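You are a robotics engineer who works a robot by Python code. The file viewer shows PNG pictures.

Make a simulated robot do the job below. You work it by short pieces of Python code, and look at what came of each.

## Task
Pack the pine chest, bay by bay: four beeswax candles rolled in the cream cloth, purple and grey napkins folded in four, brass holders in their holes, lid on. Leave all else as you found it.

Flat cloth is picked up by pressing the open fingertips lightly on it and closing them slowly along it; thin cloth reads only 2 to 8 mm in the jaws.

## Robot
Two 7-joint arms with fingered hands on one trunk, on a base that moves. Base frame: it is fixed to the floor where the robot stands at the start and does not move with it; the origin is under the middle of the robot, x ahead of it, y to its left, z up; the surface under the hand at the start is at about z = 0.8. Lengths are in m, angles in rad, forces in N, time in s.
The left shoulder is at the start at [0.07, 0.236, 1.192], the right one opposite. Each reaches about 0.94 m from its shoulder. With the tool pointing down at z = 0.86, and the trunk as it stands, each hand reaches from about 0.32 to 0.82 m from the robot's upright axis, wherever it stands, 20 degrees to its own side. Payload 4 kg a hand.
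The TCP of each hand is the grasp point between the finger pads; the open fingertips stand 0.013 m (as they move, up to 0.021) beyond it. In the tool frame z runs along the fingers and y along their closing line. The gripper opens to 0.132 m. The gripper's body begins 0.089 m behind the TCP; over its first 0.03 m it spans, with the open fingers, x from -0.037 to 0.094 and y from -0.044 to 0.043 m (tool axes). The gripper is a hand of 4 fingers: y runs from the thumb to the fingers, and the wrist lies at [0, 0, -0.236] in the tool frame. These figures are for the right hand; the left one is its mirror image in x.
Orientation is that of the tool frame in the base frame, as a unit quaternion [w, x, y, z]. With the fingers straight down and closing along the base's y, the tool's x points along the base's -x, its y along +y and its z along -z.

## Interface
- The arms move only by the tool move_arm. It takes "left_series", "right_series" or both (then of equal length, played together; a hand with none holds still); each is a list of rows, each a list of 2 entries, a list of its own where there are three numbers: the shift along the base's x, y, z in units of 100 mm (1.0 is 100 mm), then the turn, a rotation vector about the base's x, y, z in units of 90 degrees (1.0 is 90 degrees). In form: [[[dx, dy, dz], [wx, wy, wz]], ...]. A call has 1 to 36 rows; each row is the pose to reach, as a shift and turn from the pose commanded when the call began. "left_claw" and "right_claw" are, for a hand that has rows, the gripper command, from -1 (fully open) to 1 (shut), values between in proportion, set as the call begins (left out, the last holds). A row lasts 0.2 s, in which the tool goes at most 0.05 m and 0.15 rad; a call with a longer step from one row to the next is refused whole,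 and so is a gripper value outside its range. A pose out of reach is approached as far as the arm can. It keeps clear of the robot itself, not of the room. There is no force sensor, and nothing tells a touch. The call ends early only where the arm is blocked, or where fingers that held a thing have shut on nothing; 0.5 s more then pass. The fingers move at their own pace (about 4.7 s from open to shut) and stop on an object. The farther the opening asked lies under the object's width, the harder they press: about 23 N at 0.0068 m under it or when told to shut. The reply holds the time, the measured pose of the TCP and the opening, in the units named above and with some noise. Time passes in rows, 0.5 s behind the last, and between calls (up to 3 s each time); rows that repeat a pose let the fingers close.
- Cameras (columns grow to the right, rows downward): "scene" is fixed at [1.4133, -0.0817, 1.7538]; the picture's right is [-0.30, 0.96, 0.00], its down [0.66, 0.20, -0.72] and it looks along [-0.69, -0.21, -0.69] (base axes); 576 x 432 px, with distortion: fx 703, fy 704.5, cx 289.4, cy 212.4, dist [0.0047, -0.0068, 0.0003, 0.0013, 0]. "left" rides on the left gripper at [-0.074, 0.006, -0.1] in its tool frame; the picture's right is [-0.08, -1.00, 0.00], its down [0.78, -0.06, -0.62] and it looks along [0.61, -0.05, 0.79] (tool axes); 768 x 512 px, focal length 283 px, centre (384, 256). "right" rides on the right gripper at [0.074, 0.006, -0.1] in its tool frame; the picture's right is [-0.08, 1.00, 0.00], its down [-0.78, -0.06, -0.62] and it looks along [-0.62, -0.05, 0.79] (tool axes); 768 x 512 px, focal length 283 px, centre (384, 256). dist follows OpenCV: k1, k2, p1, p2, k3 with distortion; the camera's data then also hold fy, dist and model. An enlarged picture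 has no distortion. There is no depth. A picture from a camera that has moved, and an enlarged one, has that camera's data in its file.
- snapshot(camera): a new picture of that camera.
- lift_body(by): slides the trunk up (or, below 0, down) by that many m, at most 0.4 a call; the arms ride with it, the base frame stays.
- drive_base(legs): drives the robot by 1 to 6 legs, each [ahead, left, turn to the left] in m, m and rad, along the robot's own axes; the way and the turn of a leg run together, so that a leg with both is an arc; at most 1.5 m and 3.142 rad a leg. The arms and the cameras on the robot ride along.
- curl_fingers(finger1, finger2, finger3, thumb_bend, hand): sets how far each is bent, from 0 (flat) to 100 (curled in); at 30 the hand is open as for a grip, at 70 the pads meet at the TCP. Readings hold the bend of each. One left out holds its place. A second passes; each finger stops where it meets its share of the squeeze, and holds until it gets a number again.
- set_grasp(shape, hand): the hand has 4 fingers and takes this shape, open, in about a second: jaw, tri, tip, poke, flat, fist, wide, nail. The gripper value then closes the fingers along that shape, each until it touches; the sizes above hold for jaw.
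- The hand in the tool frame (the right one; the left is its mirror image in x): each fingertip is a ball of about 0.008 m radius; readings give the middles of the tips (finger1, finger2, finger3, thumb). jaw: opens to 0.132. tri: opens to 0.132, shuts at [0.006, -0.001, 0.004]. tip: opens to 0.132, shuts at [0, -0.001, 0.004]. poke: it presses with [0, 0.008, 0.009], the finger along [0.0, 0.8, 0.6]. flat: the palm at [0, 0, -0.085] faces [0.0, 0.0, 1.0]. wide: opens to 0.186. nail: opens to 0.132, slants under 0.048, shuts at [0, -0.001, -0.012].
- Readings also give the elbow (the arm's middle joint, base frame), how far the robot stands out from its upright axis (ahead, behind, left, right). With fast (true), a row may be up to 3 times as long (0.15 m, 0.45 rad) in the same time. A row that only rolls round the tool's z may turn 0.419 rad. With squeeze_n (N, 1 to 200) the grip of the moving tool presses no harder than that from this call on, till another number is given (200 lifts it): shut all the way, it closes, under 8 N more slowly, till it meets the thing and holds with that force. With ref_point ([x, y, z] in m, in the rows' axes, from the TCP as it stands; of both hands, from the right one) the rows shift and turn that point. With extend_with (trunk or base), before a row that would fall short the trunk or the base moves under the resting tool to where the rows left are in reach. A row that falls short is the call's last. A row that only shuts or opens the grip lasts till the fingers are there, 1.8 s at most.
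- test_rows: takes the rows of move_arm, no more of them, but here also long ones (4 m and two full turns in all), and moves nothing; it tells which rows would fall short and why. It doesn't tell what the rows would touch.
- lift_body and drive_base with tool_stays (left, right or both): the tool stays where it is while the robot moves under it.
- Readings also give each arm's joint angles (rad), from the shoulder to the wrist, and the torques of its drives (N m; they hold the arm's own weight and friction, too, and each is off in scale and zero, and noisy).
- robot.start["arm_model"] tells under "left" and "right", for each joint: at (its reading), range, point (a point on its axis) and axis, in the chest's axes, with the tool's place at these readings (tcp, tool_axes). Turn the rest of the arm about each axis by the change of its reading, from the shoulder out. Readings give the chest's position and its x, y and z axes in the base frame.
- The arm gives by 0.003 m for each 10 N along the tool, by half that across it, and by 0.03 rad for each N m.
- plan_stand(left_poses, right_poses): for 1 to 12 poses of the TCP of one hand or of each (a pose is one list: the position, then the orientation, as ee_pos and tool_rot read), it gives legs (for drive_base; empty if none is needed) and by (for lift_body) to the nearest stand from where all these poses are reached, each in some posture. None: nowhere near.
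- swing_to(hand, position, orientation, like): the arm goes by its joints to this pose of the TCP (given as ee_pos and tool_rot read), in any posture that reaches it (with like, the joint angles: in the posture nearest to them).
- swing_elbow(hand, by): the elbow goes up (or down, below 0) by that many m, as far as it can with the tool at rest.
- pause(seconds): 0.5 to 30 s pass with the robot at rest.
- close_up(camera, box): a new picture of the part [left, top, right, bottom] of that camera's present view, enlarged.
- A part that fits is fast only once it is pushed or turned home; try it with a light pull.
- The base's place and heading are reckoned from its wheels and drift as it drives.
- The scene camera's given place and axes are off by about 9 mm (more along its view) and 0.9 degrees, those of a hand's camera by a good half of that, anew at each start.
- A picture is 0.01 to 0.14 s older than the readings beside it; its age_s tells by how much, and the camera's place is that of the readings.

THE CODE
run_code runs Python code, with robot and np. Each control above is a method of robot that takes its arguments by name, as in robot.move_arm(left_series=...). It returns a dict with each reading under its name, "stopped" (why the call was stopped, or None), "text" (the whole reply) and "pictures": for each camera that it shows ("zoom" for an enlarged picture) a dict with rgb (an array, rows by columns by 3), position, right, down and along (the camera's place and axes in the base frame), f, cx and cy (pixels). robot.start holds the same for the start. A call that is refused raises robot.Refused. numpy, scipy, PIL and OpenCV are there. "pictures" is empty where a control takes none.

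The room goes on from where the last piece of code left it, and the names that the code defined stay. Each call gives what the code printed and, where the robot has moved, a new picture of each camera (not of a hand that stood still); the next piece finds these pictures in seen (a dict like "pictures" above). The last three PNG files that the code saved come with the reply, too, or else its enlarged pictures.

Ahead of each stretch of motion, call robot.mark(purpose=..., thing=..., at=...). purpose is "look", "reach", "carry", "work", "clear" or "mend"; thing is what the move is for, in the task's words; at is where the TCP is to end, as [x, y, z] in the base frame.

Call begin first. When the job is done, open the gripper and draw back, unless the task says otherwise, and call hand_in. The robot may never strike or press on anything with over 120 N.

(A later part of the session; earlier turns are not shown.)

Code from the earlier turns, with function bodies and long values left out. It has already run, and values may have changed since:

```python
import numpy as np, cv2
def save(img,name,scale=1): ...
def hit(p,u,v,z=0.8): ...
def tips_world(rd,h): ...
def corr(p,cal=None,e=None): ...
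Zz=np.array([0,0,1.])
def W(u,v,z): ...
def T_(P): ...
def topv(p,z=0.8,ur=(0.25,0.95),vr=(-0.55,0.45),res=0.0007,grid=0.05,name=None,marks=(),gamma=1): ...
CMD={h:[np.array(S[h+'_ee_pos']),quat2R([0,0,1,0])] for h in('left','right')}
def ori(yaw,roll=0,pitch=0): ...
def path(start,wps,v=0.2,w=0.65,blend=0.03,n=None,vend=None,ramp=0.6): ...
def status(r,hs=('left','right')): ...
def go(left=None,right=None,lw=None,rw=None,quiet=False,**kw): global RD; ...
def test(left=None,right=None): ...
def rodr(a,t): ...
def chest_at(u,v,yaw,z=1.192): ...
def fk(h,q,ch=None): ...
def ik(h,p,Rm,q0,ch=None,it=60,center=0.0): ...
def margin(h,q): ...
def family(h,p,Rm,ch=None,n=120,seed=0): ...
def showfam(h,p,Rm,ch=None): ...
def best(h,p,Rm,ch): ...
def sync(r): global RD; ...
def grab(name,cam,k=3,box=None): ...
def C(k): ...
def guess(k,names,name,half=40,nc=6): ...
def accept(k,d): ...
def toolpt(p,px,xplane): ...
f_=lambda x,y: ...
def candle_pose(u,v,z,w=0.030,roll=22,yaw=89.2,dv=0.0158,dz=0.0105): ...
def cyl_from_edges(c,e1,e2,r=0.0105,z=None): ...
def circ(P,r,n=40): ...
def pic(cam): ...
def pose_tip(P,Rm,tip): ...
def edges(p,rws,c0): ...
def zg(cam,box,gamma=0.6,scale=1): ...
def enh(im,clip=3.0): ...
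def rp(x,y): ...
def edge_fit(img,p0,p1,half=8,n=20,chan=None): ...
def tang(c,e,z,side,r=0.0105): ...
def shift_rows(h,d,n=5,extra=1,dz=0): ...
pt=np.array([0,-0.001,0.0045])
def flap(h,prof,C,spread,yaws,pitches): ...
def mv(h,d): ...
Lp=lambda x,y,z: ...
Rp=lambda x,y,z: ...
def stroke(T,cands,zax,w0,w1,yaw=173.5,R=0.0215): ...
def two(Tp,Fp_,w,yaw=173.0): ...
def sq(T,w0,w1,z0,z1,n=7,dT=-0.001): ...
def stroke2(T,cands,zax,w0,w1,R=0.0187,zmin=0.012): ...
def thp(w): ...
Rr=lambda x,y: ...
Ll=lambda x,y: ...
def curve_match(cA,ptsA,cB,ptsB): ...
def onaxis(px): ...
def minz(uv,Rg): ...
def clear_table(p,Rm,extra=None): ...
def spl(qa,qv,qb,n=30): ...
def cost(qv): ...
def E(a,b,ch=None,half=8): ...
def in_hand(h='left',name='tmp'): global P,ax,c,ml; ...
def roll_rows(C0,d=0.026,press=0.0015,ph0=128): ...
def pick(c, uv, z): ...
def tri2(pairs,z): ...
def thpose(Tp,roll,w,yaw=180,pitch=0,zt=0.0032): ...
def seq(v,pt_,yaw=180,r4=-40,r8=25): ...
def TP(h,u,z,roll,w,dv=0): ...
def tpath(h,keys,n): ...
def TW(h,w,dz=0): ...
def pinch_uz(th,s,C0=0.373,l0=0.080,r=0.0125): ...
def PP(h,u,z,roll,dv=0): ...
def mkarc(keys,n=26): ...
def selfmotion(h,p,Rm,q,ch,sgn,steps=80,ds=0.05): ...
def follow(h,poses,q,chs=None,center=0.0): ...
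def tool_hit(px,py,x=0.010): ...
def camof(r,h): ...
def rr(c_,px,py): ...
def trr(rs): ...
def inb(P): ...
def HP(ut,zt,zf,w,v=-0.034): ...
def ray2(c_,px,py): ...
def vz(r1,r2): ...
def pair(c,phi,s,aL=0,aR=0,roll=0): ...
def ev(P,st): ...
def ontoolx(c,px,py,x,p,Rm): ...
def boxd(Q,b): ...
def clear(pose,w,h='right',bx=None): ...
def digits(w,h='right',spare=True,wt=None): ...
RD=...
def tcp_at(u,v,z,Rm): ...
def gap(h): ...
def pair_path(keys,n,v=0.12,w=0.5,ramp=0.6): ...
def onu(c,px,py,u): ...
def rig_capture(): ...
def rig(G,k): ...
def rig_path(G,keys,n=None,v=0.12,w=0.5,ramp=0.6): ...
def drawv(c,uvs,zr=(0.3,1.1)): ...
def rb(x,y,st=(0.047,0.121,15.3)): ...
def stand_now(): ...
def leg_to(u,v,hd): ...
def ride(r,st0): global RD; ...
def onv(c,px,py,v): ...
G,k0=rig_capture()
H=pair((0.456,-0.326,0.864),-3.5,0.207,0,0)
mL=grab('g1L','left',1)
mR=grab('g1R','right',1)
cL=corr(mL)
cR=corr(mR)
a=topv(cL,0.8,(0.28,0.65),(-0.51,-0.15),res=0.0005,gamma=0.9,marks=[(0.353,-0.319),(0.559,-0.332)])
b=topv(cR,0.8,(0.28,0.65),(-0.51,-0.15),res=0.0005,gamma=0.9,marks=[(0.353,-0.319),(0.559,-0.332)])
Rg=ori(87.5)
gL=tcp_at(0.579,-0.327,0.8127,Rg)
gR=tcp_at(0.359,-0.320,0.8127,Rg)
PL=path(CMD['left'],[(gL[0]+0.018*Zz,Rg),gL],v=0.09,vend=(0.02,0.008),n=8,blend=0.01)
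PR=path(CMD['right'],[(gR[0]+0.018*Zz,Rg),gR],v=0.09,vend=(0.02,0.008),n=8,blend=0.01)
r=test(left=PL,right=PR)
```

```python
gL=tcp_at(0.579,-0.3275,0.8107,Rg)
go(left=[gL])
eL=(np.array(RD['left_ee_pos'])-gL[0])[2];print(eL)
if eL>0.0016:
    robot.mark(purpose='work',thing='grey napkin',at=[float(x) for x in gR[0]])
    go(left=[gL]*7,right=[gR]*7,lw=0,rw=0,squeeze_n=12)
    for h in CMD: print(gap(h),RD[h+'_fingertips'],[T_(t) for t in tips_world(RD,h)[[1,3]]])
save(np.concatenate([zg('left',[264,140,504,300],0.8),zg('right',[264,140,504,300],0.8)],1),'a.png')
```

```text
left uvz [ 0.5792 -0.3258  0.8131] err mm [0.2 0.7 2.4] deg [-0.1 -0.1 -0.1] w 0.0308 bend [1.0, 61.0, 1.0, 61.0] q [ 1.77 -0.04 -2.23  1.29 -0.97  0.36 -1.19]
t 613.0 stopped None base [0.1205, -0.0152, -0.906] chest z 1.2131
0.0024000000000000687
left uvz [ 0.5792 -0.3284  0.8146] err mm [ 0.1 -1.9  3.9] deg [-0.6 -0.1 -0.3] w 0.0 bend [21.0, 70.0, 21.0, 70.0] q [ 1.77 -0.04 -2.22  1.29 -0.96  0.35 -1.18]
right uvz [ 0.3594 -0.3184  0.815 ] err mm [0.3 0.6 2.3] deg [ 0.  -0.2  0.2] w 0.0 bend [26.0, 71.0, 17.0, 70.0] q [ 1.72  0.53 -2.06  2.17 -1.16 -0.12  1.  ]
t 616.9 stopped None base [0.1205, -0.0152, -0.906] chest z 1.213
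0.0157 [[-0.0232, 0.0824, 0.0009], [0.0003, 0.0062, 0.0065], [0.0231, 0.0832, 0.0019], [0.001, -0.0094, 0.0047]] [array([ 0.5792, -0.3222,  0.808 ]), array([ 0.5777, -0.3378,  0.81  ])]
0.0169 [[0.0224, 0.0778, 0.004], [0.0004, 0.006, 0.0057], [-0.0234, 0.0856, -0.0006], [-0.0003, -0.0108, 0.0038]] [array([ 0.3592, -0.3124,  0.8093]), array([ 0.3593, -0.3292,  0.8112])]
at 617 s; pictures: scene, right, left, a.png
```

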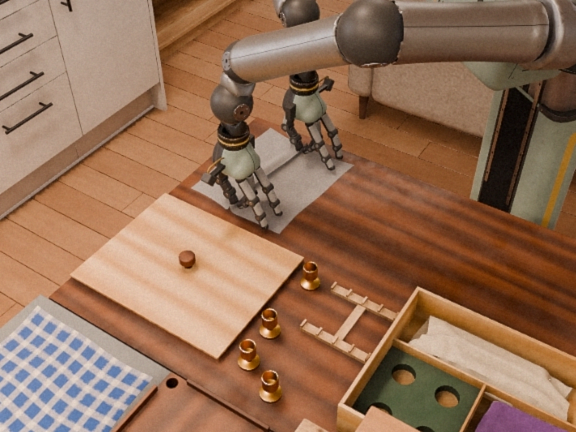

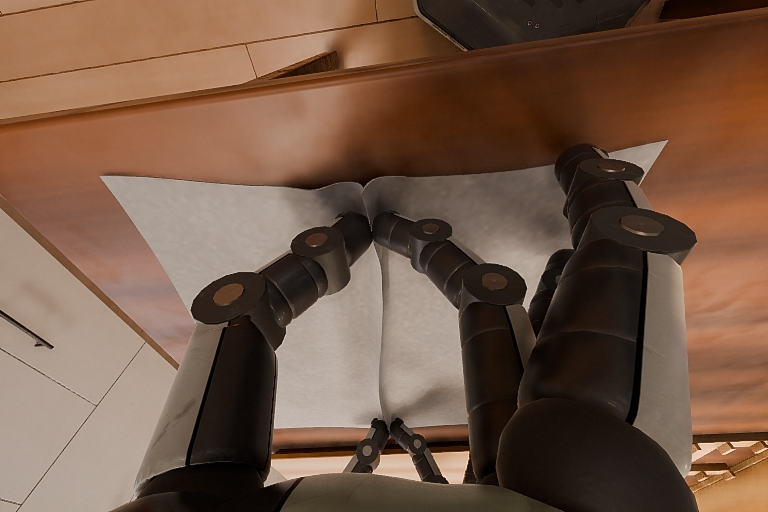

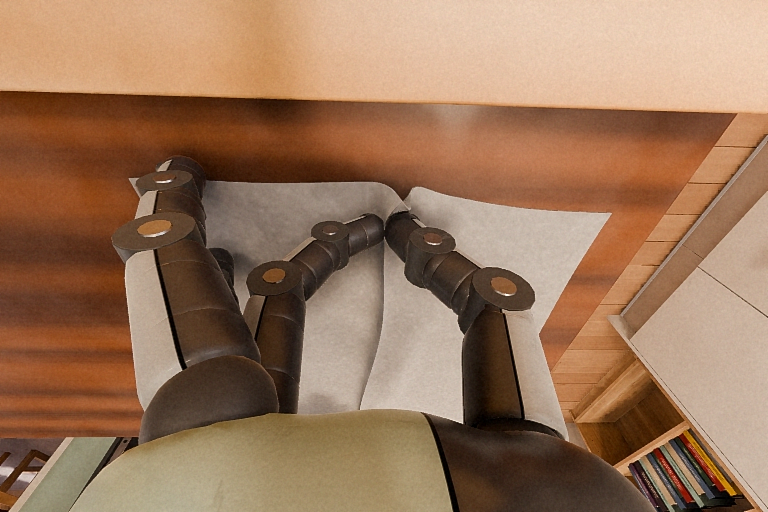

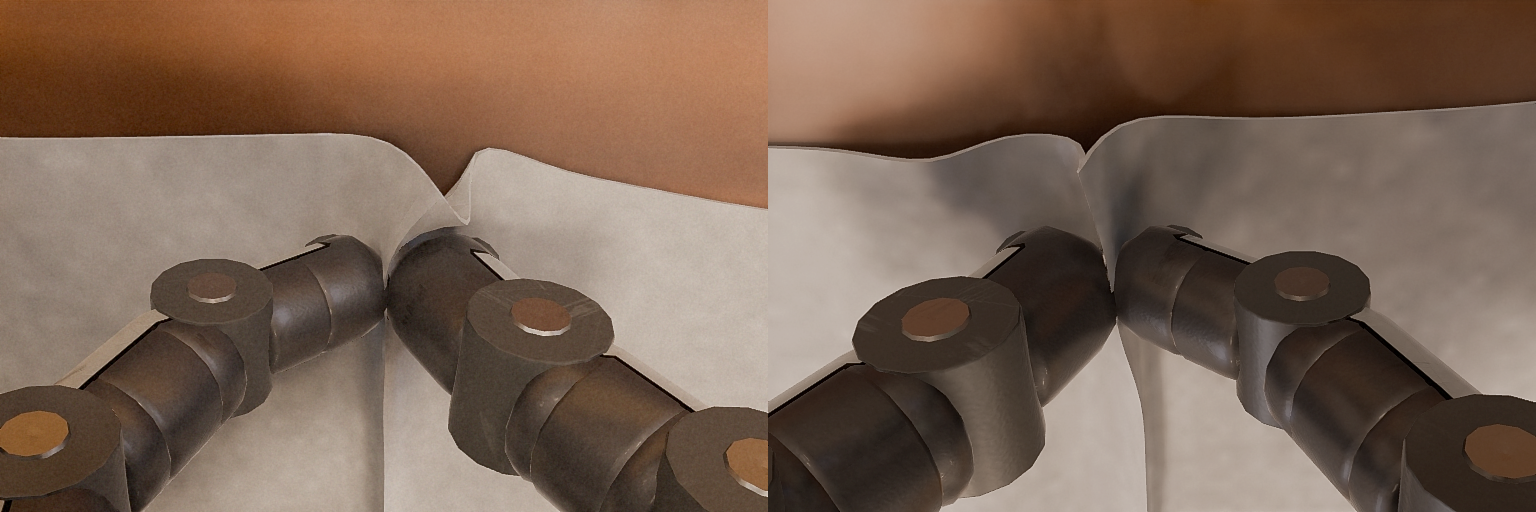

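```python
PL=path(CMD['left'],[tcp_at(0.579,-0.3275,0.832,Rg)],v=0.05,n=4);PR=path(CMD['right'],[tcp_at(0.359,-0.320,0.833,Rg)],v=0.05,n=4)
go(left=PL,right=PR)
for h in CMD: print(gap(h))
save(np.concatenate([zg('left',[264,120,504,280],0.8),zg('right',[264,120,504,280],0.8)],1),'a.png')
```

```text
left uvz [ 0.5797 -0.3263  0.8318] err mm [ 0.6  0.2 -0.2] deg [-0.2 -0.1 -0.1] w 0.0 bend [26.0, 70.0, 26.0, 70.0] q [ 1.8  -0.02 -2.21  1.32 -0.99  0.37 -1.18]
right uvz [ 0.3593 -0.3187  0.8327] err mm [ 0.2  0.3 -0.3] deg [ 0.  -0.1  0.1] w 0.0 bend [26.0, 71.0, 17.0, 70.0] q [ 1.76  0.54 -2.03  2.2  -1.18 -0.08  1.02]
t 618.2 stopped None base [0.1205, -0.0152, -0.906] chest z 1.2129
0.0157
0.0169
at 619 s; pictures: scene, right, left, a.png
```

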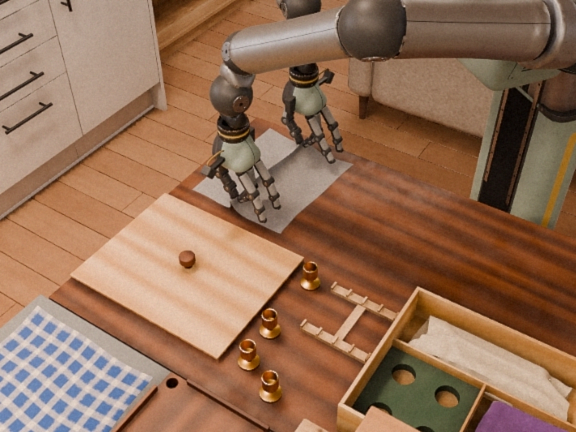

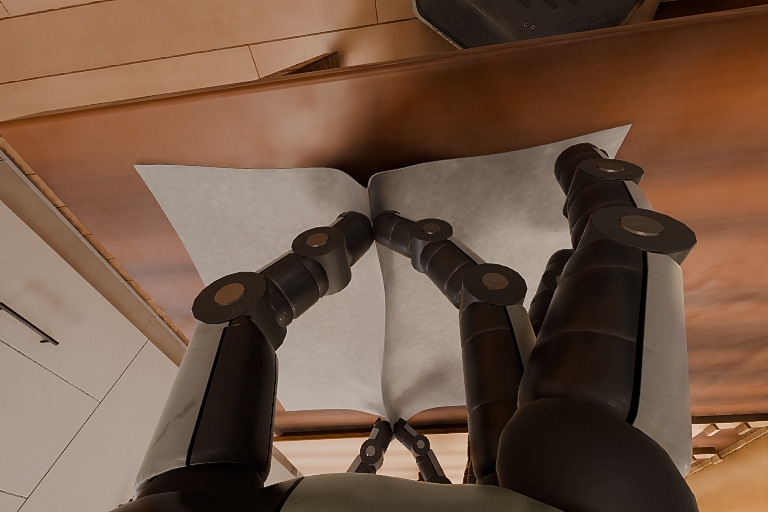

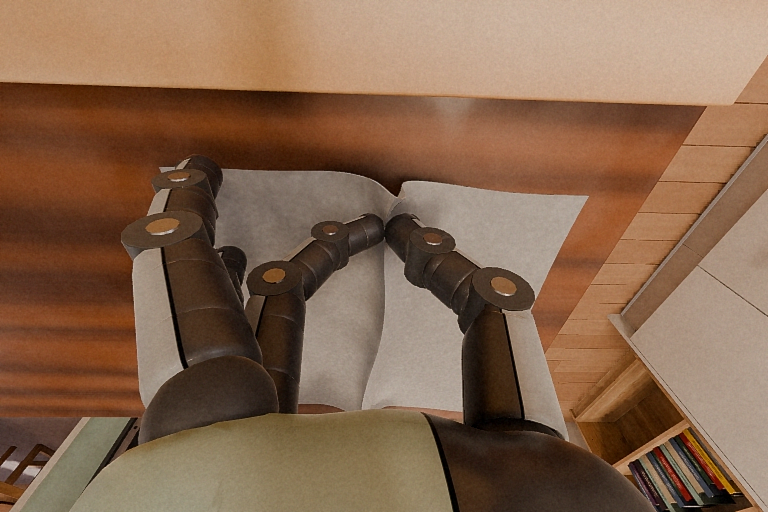

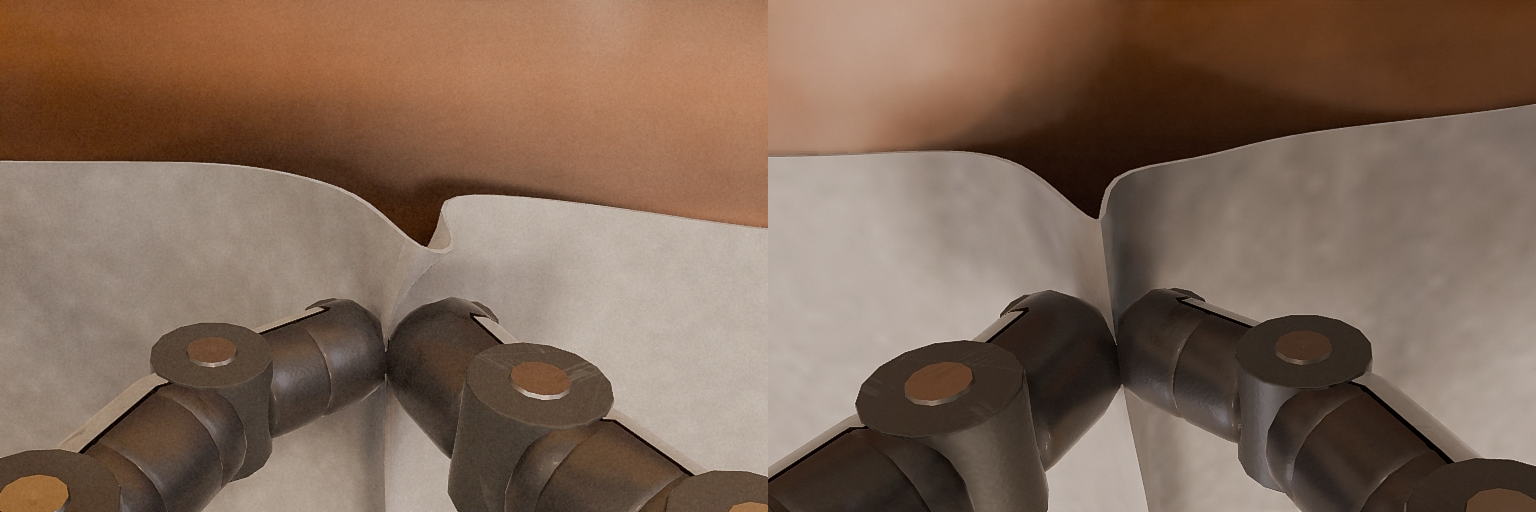

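```python
tL=tcp_at(0.580,-0.3275,0.950,Rg);tR=tcp_at(0.3585,-0.320,0.951,Rg)
PL=path(CMD['left'],[tL],v=0.09,n=11);PR=path(CMD['right'],[tR],v=0.09,n=11)
r=test(left=PL,right=PR)
if 'fall short' not in r['text']:
    robot.mark(purpose='work',thing='grey napkin',at=[float(x) for x in tR[0]])
    go(left=PL,right=PR)
    for h in CMD: print(gap(h),RD[h+'_fingertips'])
    save(np.concatenate([zg('left',[264,60,504,260],0.8),zg('right',[264,60,504,260],0.8)],1),'a.png')
    save(zg('scene',[190,60,350,210],0.9,1),'b.png',1.5)
```

```text
every row is in reach
left fingertips at the last pose, as now bent (base frame): [[0.514, -0.407, 0.946], [0.47, -0.467, 0.944], [0.471, -0.392, 0.946], [0.465, -0.482, 0.945]]
right fingertips at the last pose, as now bent (base frame): [[0.259, -0.324, 0.947], [0.258, -0.4, 0.945], [0.305, -0.331, 0.951], [0.253, -0.415, 0.947]]
left uvz [ 0.5802 -0.3264  0.9501] err mm [0.2 0.1 0.1] deg [-0.2 -0.1 -0.1] w 0.0 bend [26.0, 70.0, 26.0, 70.0] q [ 2.02  0.01 -2.14  1.38 -1.09  0.54 -1.18]
right uvz [ 0.3588 -0.3192  0.9507] err mm [ 0.2 -0.2 -0.3] deg [ 0.1 -0.2  0.1] w 0.0 bend [26.0, 71.0, 16.0, 70.0] q [ 2.06  0.59 -1.94  2.3  -1.23  0.24  1.1 ]
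t 622.3 stopped None base [0.1205, -0.0152, -0.906] chest z 1.213
0.0157 [[-0.0236, 0.0769, 0.0045], [0.0003, 0.0062, 0.0065], [0.0226, 0.0778, 0.0045], [0.001, -0.0094, 0.0047]]
0.0151 [[0.0224, 0.0778, 0.004], [0.0004, 0.006, 0.0057], [-0.0234, 0.0856, -0.0006], [0.0, -0.009, 0.004]]
at 623 s; pictures: scene, right, left, a.png, b.png
```

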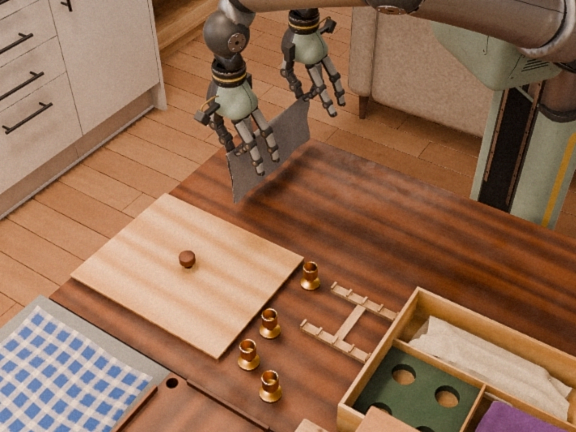

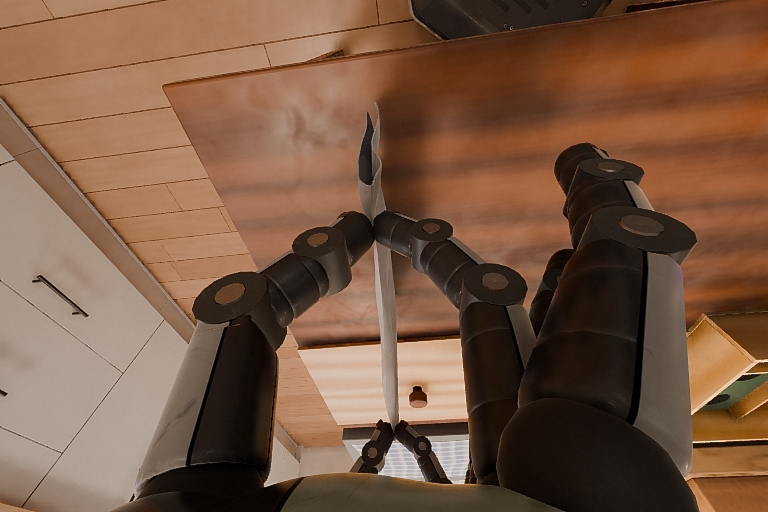

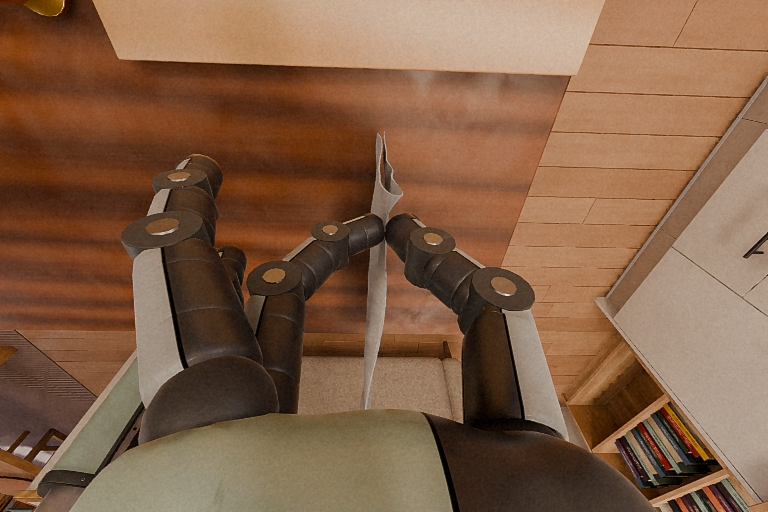

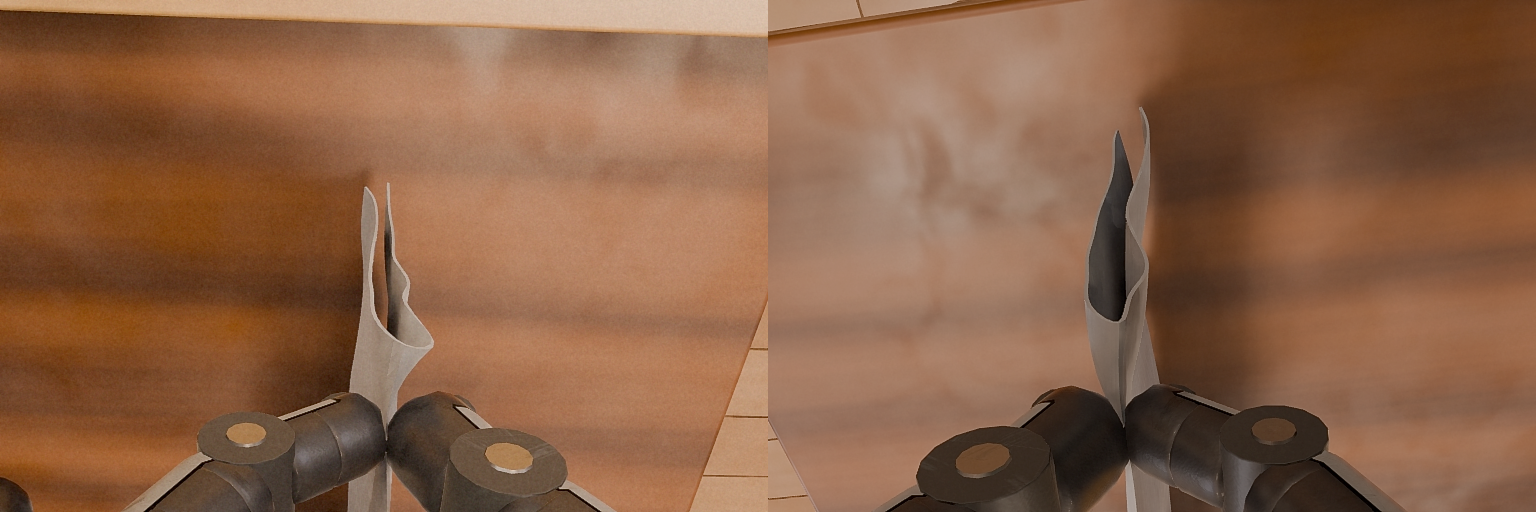

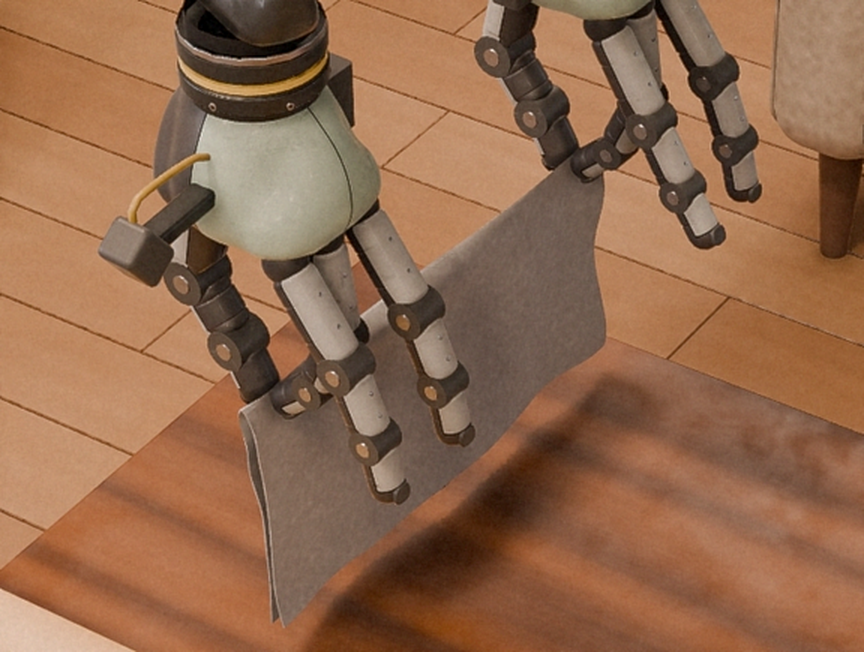

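```python
dy=np.array([np.cos(np.radians(87.5)),np.sin(np.radians(87.5))])
prof=[(0.018,0.935),(0.058,0.902),(0.102,0.861),(0.137,0.832),(0.153,0.824)]
PL=path(CMD['left'],[tcp_at(0.580+d*dy[0],-0.3275+d*dy[1],z,Rg) for d,z in prof],v=0.075,n=17,blend=0.015)
PR=path(CMD['right'],[tcp_at(0.3585+d*dy[0],-0.320+d*dy[1],z+0.0005,Rg) for d,z in prof],v=0.075,n=17,blend=0.015)
r=test(left=PL,right=PR)
if 'fall short' not in r['text']:
    robot.mark(purpose='work',thing='grey napkin',at=[float(x) for x in PR[-1][0]])
    go(left=PL,right=PR)
    for h in CMD: print(gap(h))
    save(zg('scene',[220,110,420,290],0.9,1),'b.png',1.5)
```

```text
every row is in reach
left fingertips at the last pose, as now bent (base frame): [[0.563, -0.262, 0.82], [0.518, -0.322, 0.818], [0.519, -0.247, 0.82], [0.513, -0.337, 0.819]]
right fingertips at the last pose, as now bent (base frame): [[0.308, -0.179, 0.82], [0.307, -0.255, 0.818], [0.354, -0.185, 0.824], [0.302, -0.269, 0.82]]
left uvz [ 0.5871 -0.1723  0.8241] err mm [0.4 1.3 0.1] deg [-0.2  0.1 -0.3] w 0.0 bend [26.0, 70.0, 26.0, 70.0] q [ 1.86  0.39 -2.21  1.86 -0.99  0.11 -1.15]
right uvz [ 0.3661 -0.1653  0.8244] err mm [ 0.9  0.9 -0.1] deg [-0.2 -0.1  0.1] w 0.0 bend [26.0, 71.0, 16.0, 70.0] q [ 1.73  0.08 -1.99  2.21 -1.15 -0.11  1.49]
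t 626.9 stopped None base [0.1205, -0.0152, -0.906] chest z 1.2141
0.0157
0.0151
at 627 s; pictures: scene, right, left, b.png
```

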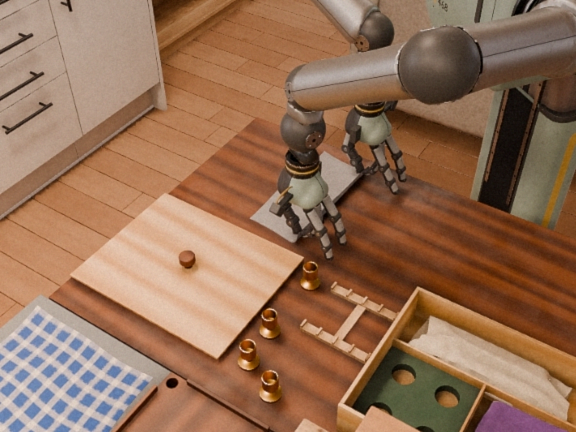

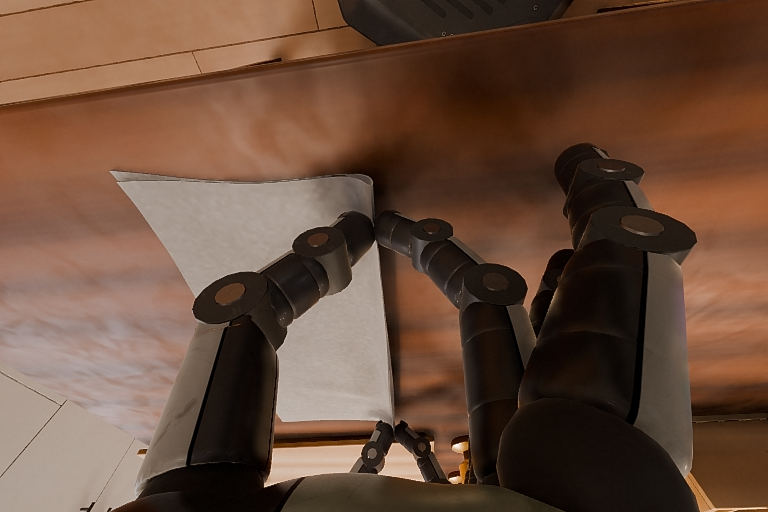

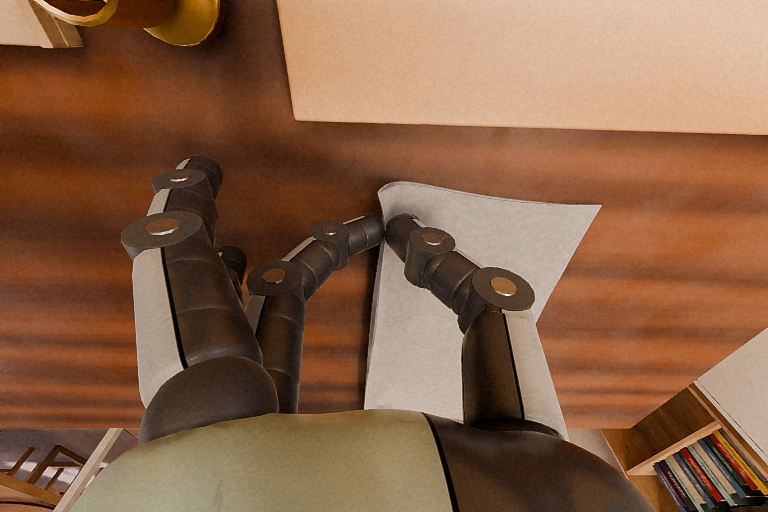

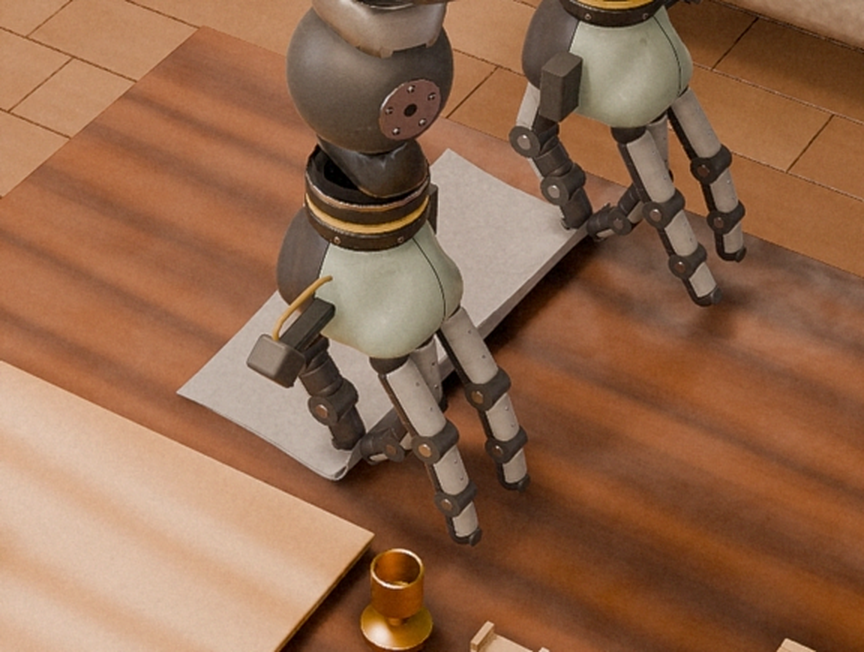

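```python
c0=(T_(CMD['left'][0]+CMD['left'][1]@pt)+T_(CMD['right'][0]+CMD['right'][1]@pt))/2;print(c0)
dd=(0.042*dy[0],0.042*dy[1],0)
PL1=path(CMD['left'],[mv('left',dd)],v=0.03,n=8,ramp=0.8)
PR1=path(CMD['right'],[mv('right',dd)],v=0.03,n=8,ramp=0.8)
keys=[(c0[0]+dd[0],c0[1]+dd[1],c0[2],-2.2,0.2216,0,0,0),(0.477,-0.132,0.86,4,0.215,2,2,0),(0.475,-0.195,0.872,58,0.14,9,12,0),(0.475,-0.225,0.856,87.5,0.088,9,14,0)]
PL2,PR2=pair_path(keys,17)
print(ev(pair((0.475,-0.225,0.81),87.5,0.088,9,14),stand_now()+(1.213,)),ev(pair((0.5,-0.22,1.02),87.5,0.088,9,14),stand_now()+(1.213,)))
r=test(left=PL1+PL2,right=PR1+PR2)
if 'fall short' not in r['text']:
    robot.mark(purpose='clear',thing='grey napkin',at=[float(x) for x in PR1[-1][0]])
    go(left=PL1,right=PR1,lw=0.066,rw=0.066,quiet=True)
    robot.mark(purpose='reach',thing='grey napkin',at=[float(x) for x in PR2[-1][0]])
    go(left=PL2,right=PR2)
    mL=grab('g2L','left',2);mR=grab('g2R','right',2);cL=corr(mL);cR=corr(mR)
    a=topv(cL,0.802,(0.31,0.64),(-0.35,-0.10),res=0.0004,gamma=0.9,marks=[(0.475,-0.181),(0.475,-0.269)])
    b=topv(cR,0.802,(0.31,0.64),(-0.35,-0.10),res=0.0004,gamma=0.9,marks=[(0.475,-0.181),(0.475,-0.269)])
    save(np.concatenate([a,b],1),'a.png')
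    save(zg('scene',[220,110,420,290],0.9,1),'b.png',1.5)
```

```text
[ 0.4759 -0.1709  0.8197]
{'left': 0.3, 'right': 0.35} {'left': 0.25, 'right': 0.31}
every row is in reach
left fingertips at the last pose, as now bent (base frame): [[0.341, -0.259, 0.853], [0.401, -0.303, 0.854], [0.326, -0.302, 0.86], [0.416, -0.308, 0.856]]
right fingertips at the last pose, as now bent (base frame): [[0.298, -0.385, 0.851], [0.374, -0.386, 0.855], [0.304, -0.341, 0.866], [0.388, -0.391, 0.856]]
left uvz [ 0.4757 -0.1806  0.8606] err mm [-0.3 -0.3  0.2] deg [ 0.1 -0.1  0.1] w 0.0656 bend [1.0, 50.0, 0.0, 50.0] q [ 1.8   0.42 -1.98  2.19 -1.08 -0.12  0.74]
right uvz [ 0.4712 -0.2702  0.8604] err mm [-0.8 -0.2  0. ] deg [ 0.2  0.1 -0.1] w 0.066 bend [0.0, 50.0, 1.0, 50.0] q [ 1.85  0.36 -2.1   1.87 -0.89  0.28 -0.64]
t 634.4 stopped None base [0.1205, -0.0152, -0.906] chest z 1.2139
at 634 s; pictures: scene, right, left, a.png, b.png
```

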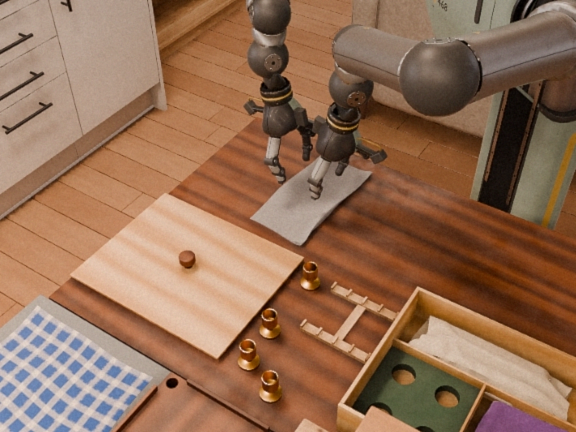

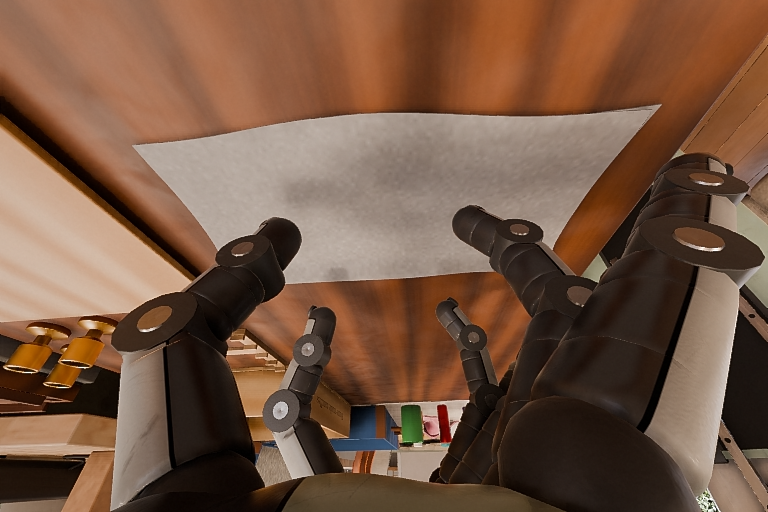

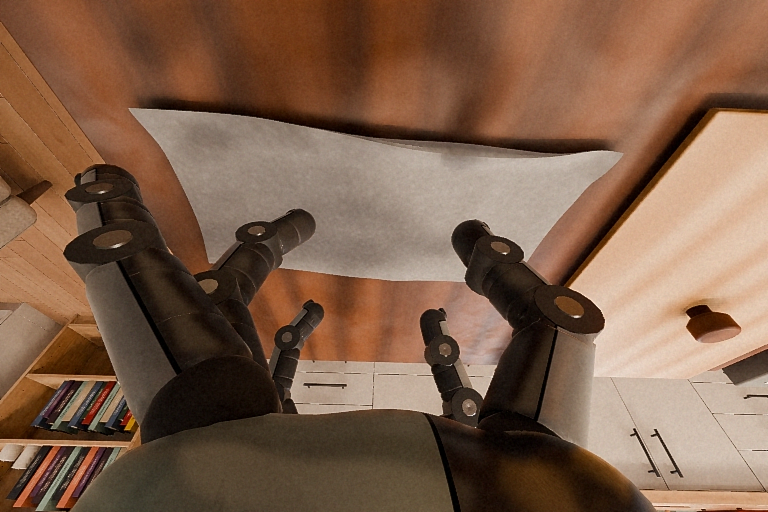

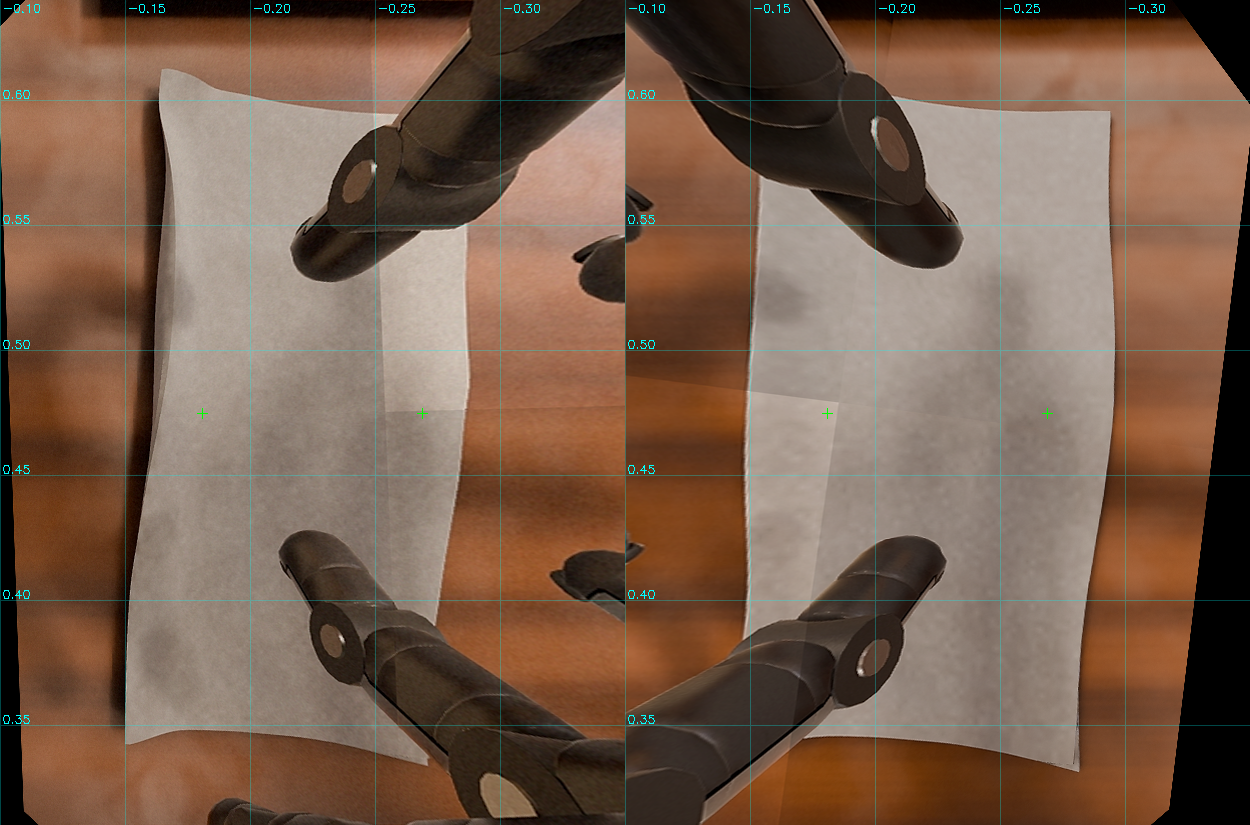

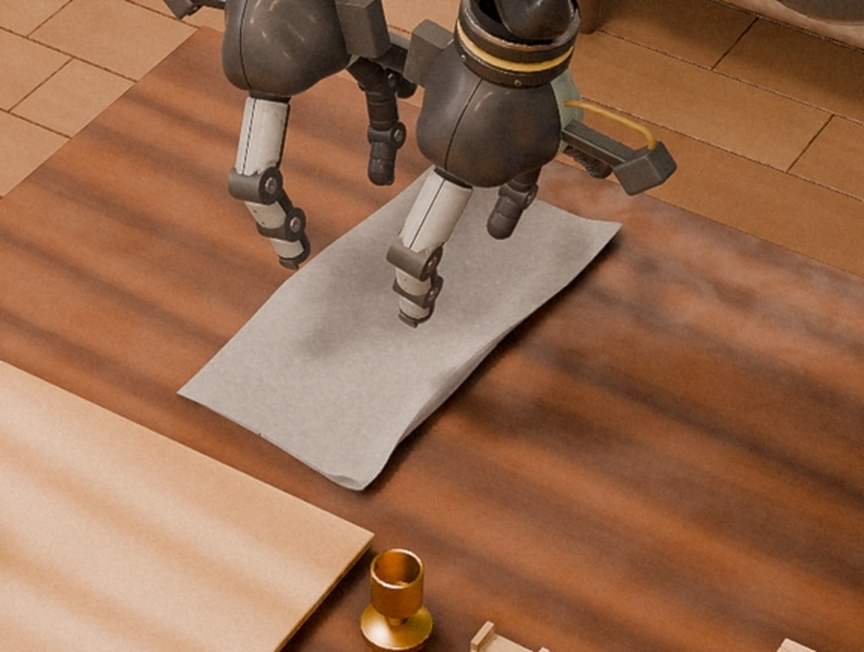

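```python
RL2=ori(176,0,9);RR2=ori(176,0,-14)
gL=pose_tip(W(0.475,-0.1805,0.8075),RL2,pt);gR=pose_tip(W(0.4668,-0.2715,0.8078),RR2,pt)
PL=path(CMD['left'],[(gL[0]+0.018*Zz,RL2),gL],v=0.09,vend=(0.02,0.008),n=8,blend=0.01)
PR=path(CMD['right'],[(gR[0]+0.018*Zz,RR2),gR],v=0.09,vend=(0.02,0.008),n=8,blend=0.01)
r=test(left=PL,right=PR)
if 'fall short' not in r['text']:
    robot.mark(purpose='reach',thing='grey napkin',at=[float(x) for x in gR[0]])
    go(left=PL,right=PR)
    for h in CMD: print(RD[h+'_fingertips'],[T_(t) for t in tips_world(RD,h)])
    save(np.concatenate([zg('left',[234,140,534,340],0.8),zg('right',[234,140,534,340],0.8)],1),'a.png')
```

```text
every row is in reach
left fingertips at the last pose, as now bent (base frame): [[0.318, -0.245, 0.82], [0.367, -0.29, 0.807], [0.302, -0.287, 0.827], [0.445, -0.318, 0.808]]
right fingertips at the last pose, as now bent (base frame): [[0.267, -0.379, 0.819], [0.334, -0.375, 0.807], [0.283, -0.337, 0.829], [0.413, -0.404, 0.809]]
left uvz [ 0.4728 -0.1804  0.8141] err mm [-1.2 -0.6  2.2] deg [ 0.1  0.1 -0. ] w 0.0652 bend [1.0, 50.0, 0.0, 50.0] q [ 1.71  0.39 -2.05  2.13 -1.01 -0.21  0.65]
right uvz [ 0.4645 -0.2728  0.8147] err mm [-1.2 -0.3  2.5] deg [0.2 0.4 0.1] w 0.0664 bend [0.0, 50.0, 1.0, 50.0] q [ 1.78  0.34 -2.16  1.83 -0.83  0.22 -0.66]
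t 636.0 stopped None base [0.1205, -0.0153, -0.906] chest z 1.2139
[[-0.0234, 0.1025, -0.0111], [0.0002, 0.041, 0.0048], [0.0233, 0.1033, -0.0122], [0.0002, -0.0429, 0.0033]] [array([ 0.3723, -0.1484,  0.8216]), array([ 0.4319, -0.1784,  0.8094]), array([ 0.3683, -0.1942,  0.8299]), array([ 0.5156, -0.1841,  0.8108])]
[[0.0233, 0.1036, -0.0136], [0.0005, 0.0413, 0.0053], [-0.0228, 0.1028, -0.0119], [0.0004, -0.0432, 0.003]] [array([ 0.3594, -0.2917,  0.8229]), array([ 0.4233, -0.2692,  0.8097]), array([ 0.3634, -0.2467,  0.8326]), array([ 0.5076, -0.2754,  0.8114])]
at 636 s; pictures: scene, right, left, a.png
```

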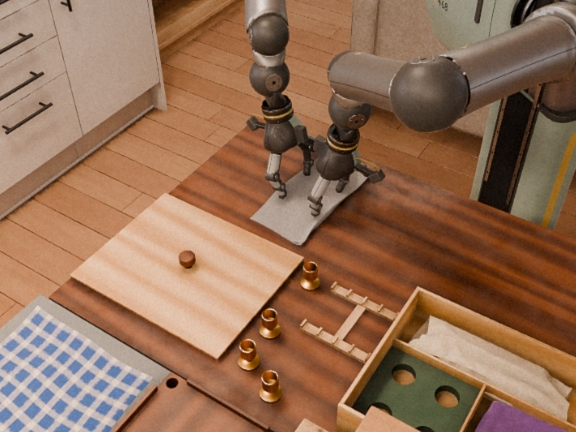

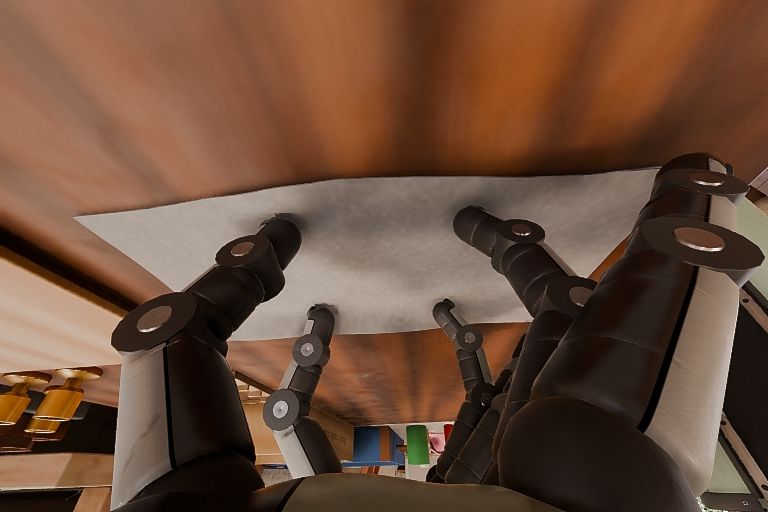

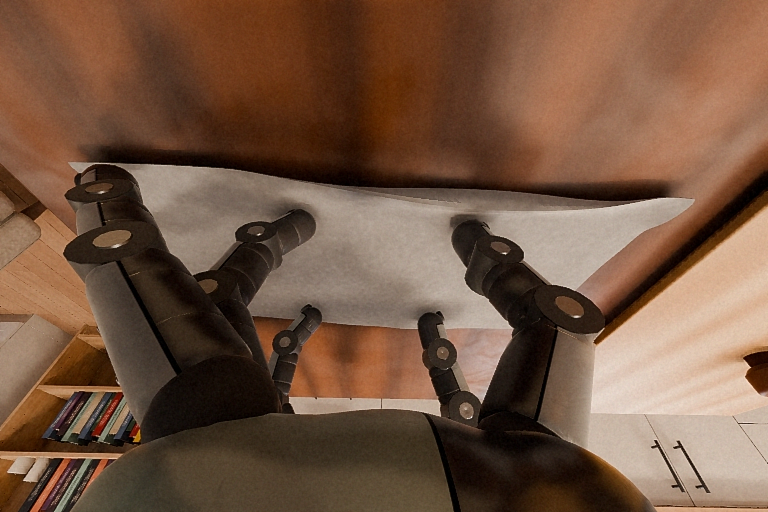

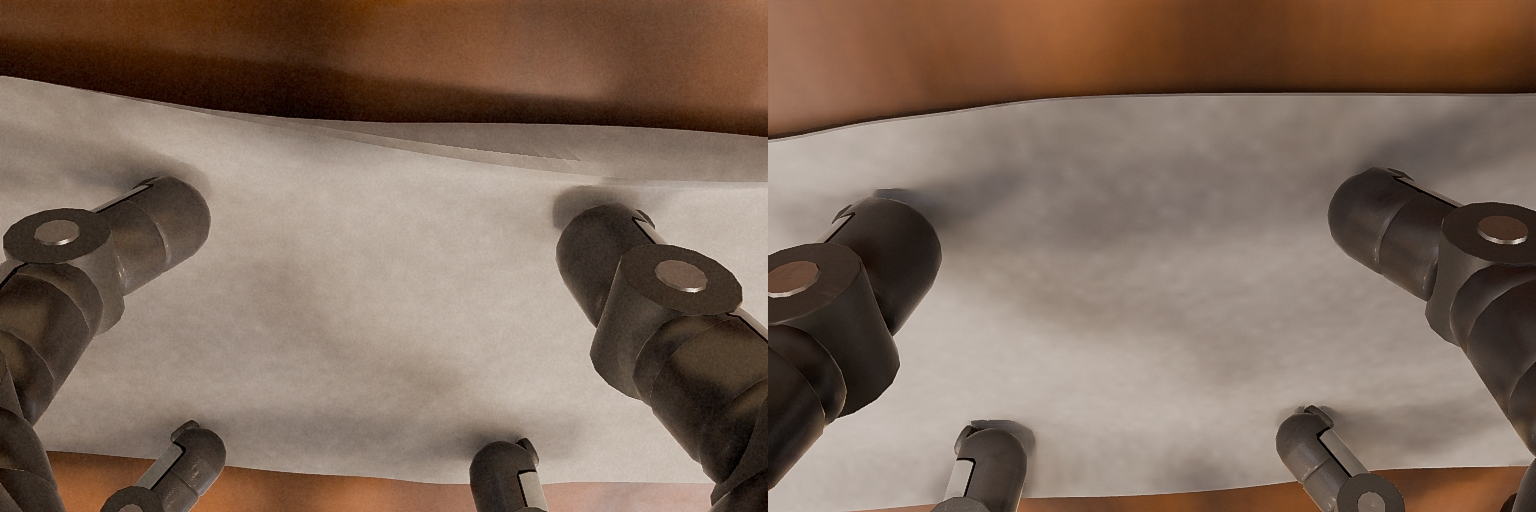

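```python
robot.mark(purpose='work',thing='grey napkin',at=[float(x) for x in gR[0]])
go(left=[gL]*13,right=[gR]*13,lw=0,rw=0,squeeze_n=12)
for h in CMD: print(gap(h),RD[h+'_fingertips'],[T_(t) for t in tips_world(RD,h)[[1,3]]])
save(np.concatenate([zg('left',[234,130,534,330],0.8),zg('right',[234,130,534,330],0.8)],1),'a.png')
save(zg('scene',[240,150,390,260],0.9,1),'b.png',1.5)
```

```text
left uvz [ 0.4743 -0.1804  0.8153] err mm [ 0.2 -0.6  3.4] deg [-0.  -0.3  0. ] w 0.0 bend [26.0, 71.0, 26.0, 70.0] q [ 1.72  0.39 -2.05  2.14 -1.02 -0.21  0.66]
right uvz [ 0.4664 -0.2724  0.8162] err mm [0.6 0.1 4. ] deg [ 0.3 -0.2  0.1] w 0.0 bend [25.0, 70.0, 27.0, 70.0] q [ 1.78  0.35 -2.15  1.84 -0.83  0.21 -0.66]
t 642.8 stopped None base [0.1205, -0.0152, -0.906] chest z 1.2137
0.0182 [[-0.0228, 0.0786, 0.0033], [0.0002, 0.0065, 0.0063], [0.023, 0.0779, 0.0037], [-0.0002, -0.0117, 0.0056]] [array([ 0.4677, -0.1811,  0.8091]), array([ 0.4859, -0.1818,  0.8098])]
0.0187 [[0.0222, 0.08, 0.003], [0.0008, 0.0074, 0.0051], [-0.023, 0.0771, 0.0037], [-0.0006, -0.0112, 0.0041]] [array([ 0.459 , -0.2714,  0.811 ]), array([ 0.4776, -0.2716,  0.8124])]
at 643 s; pictures: scene, right, left, a.png, b.png
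```

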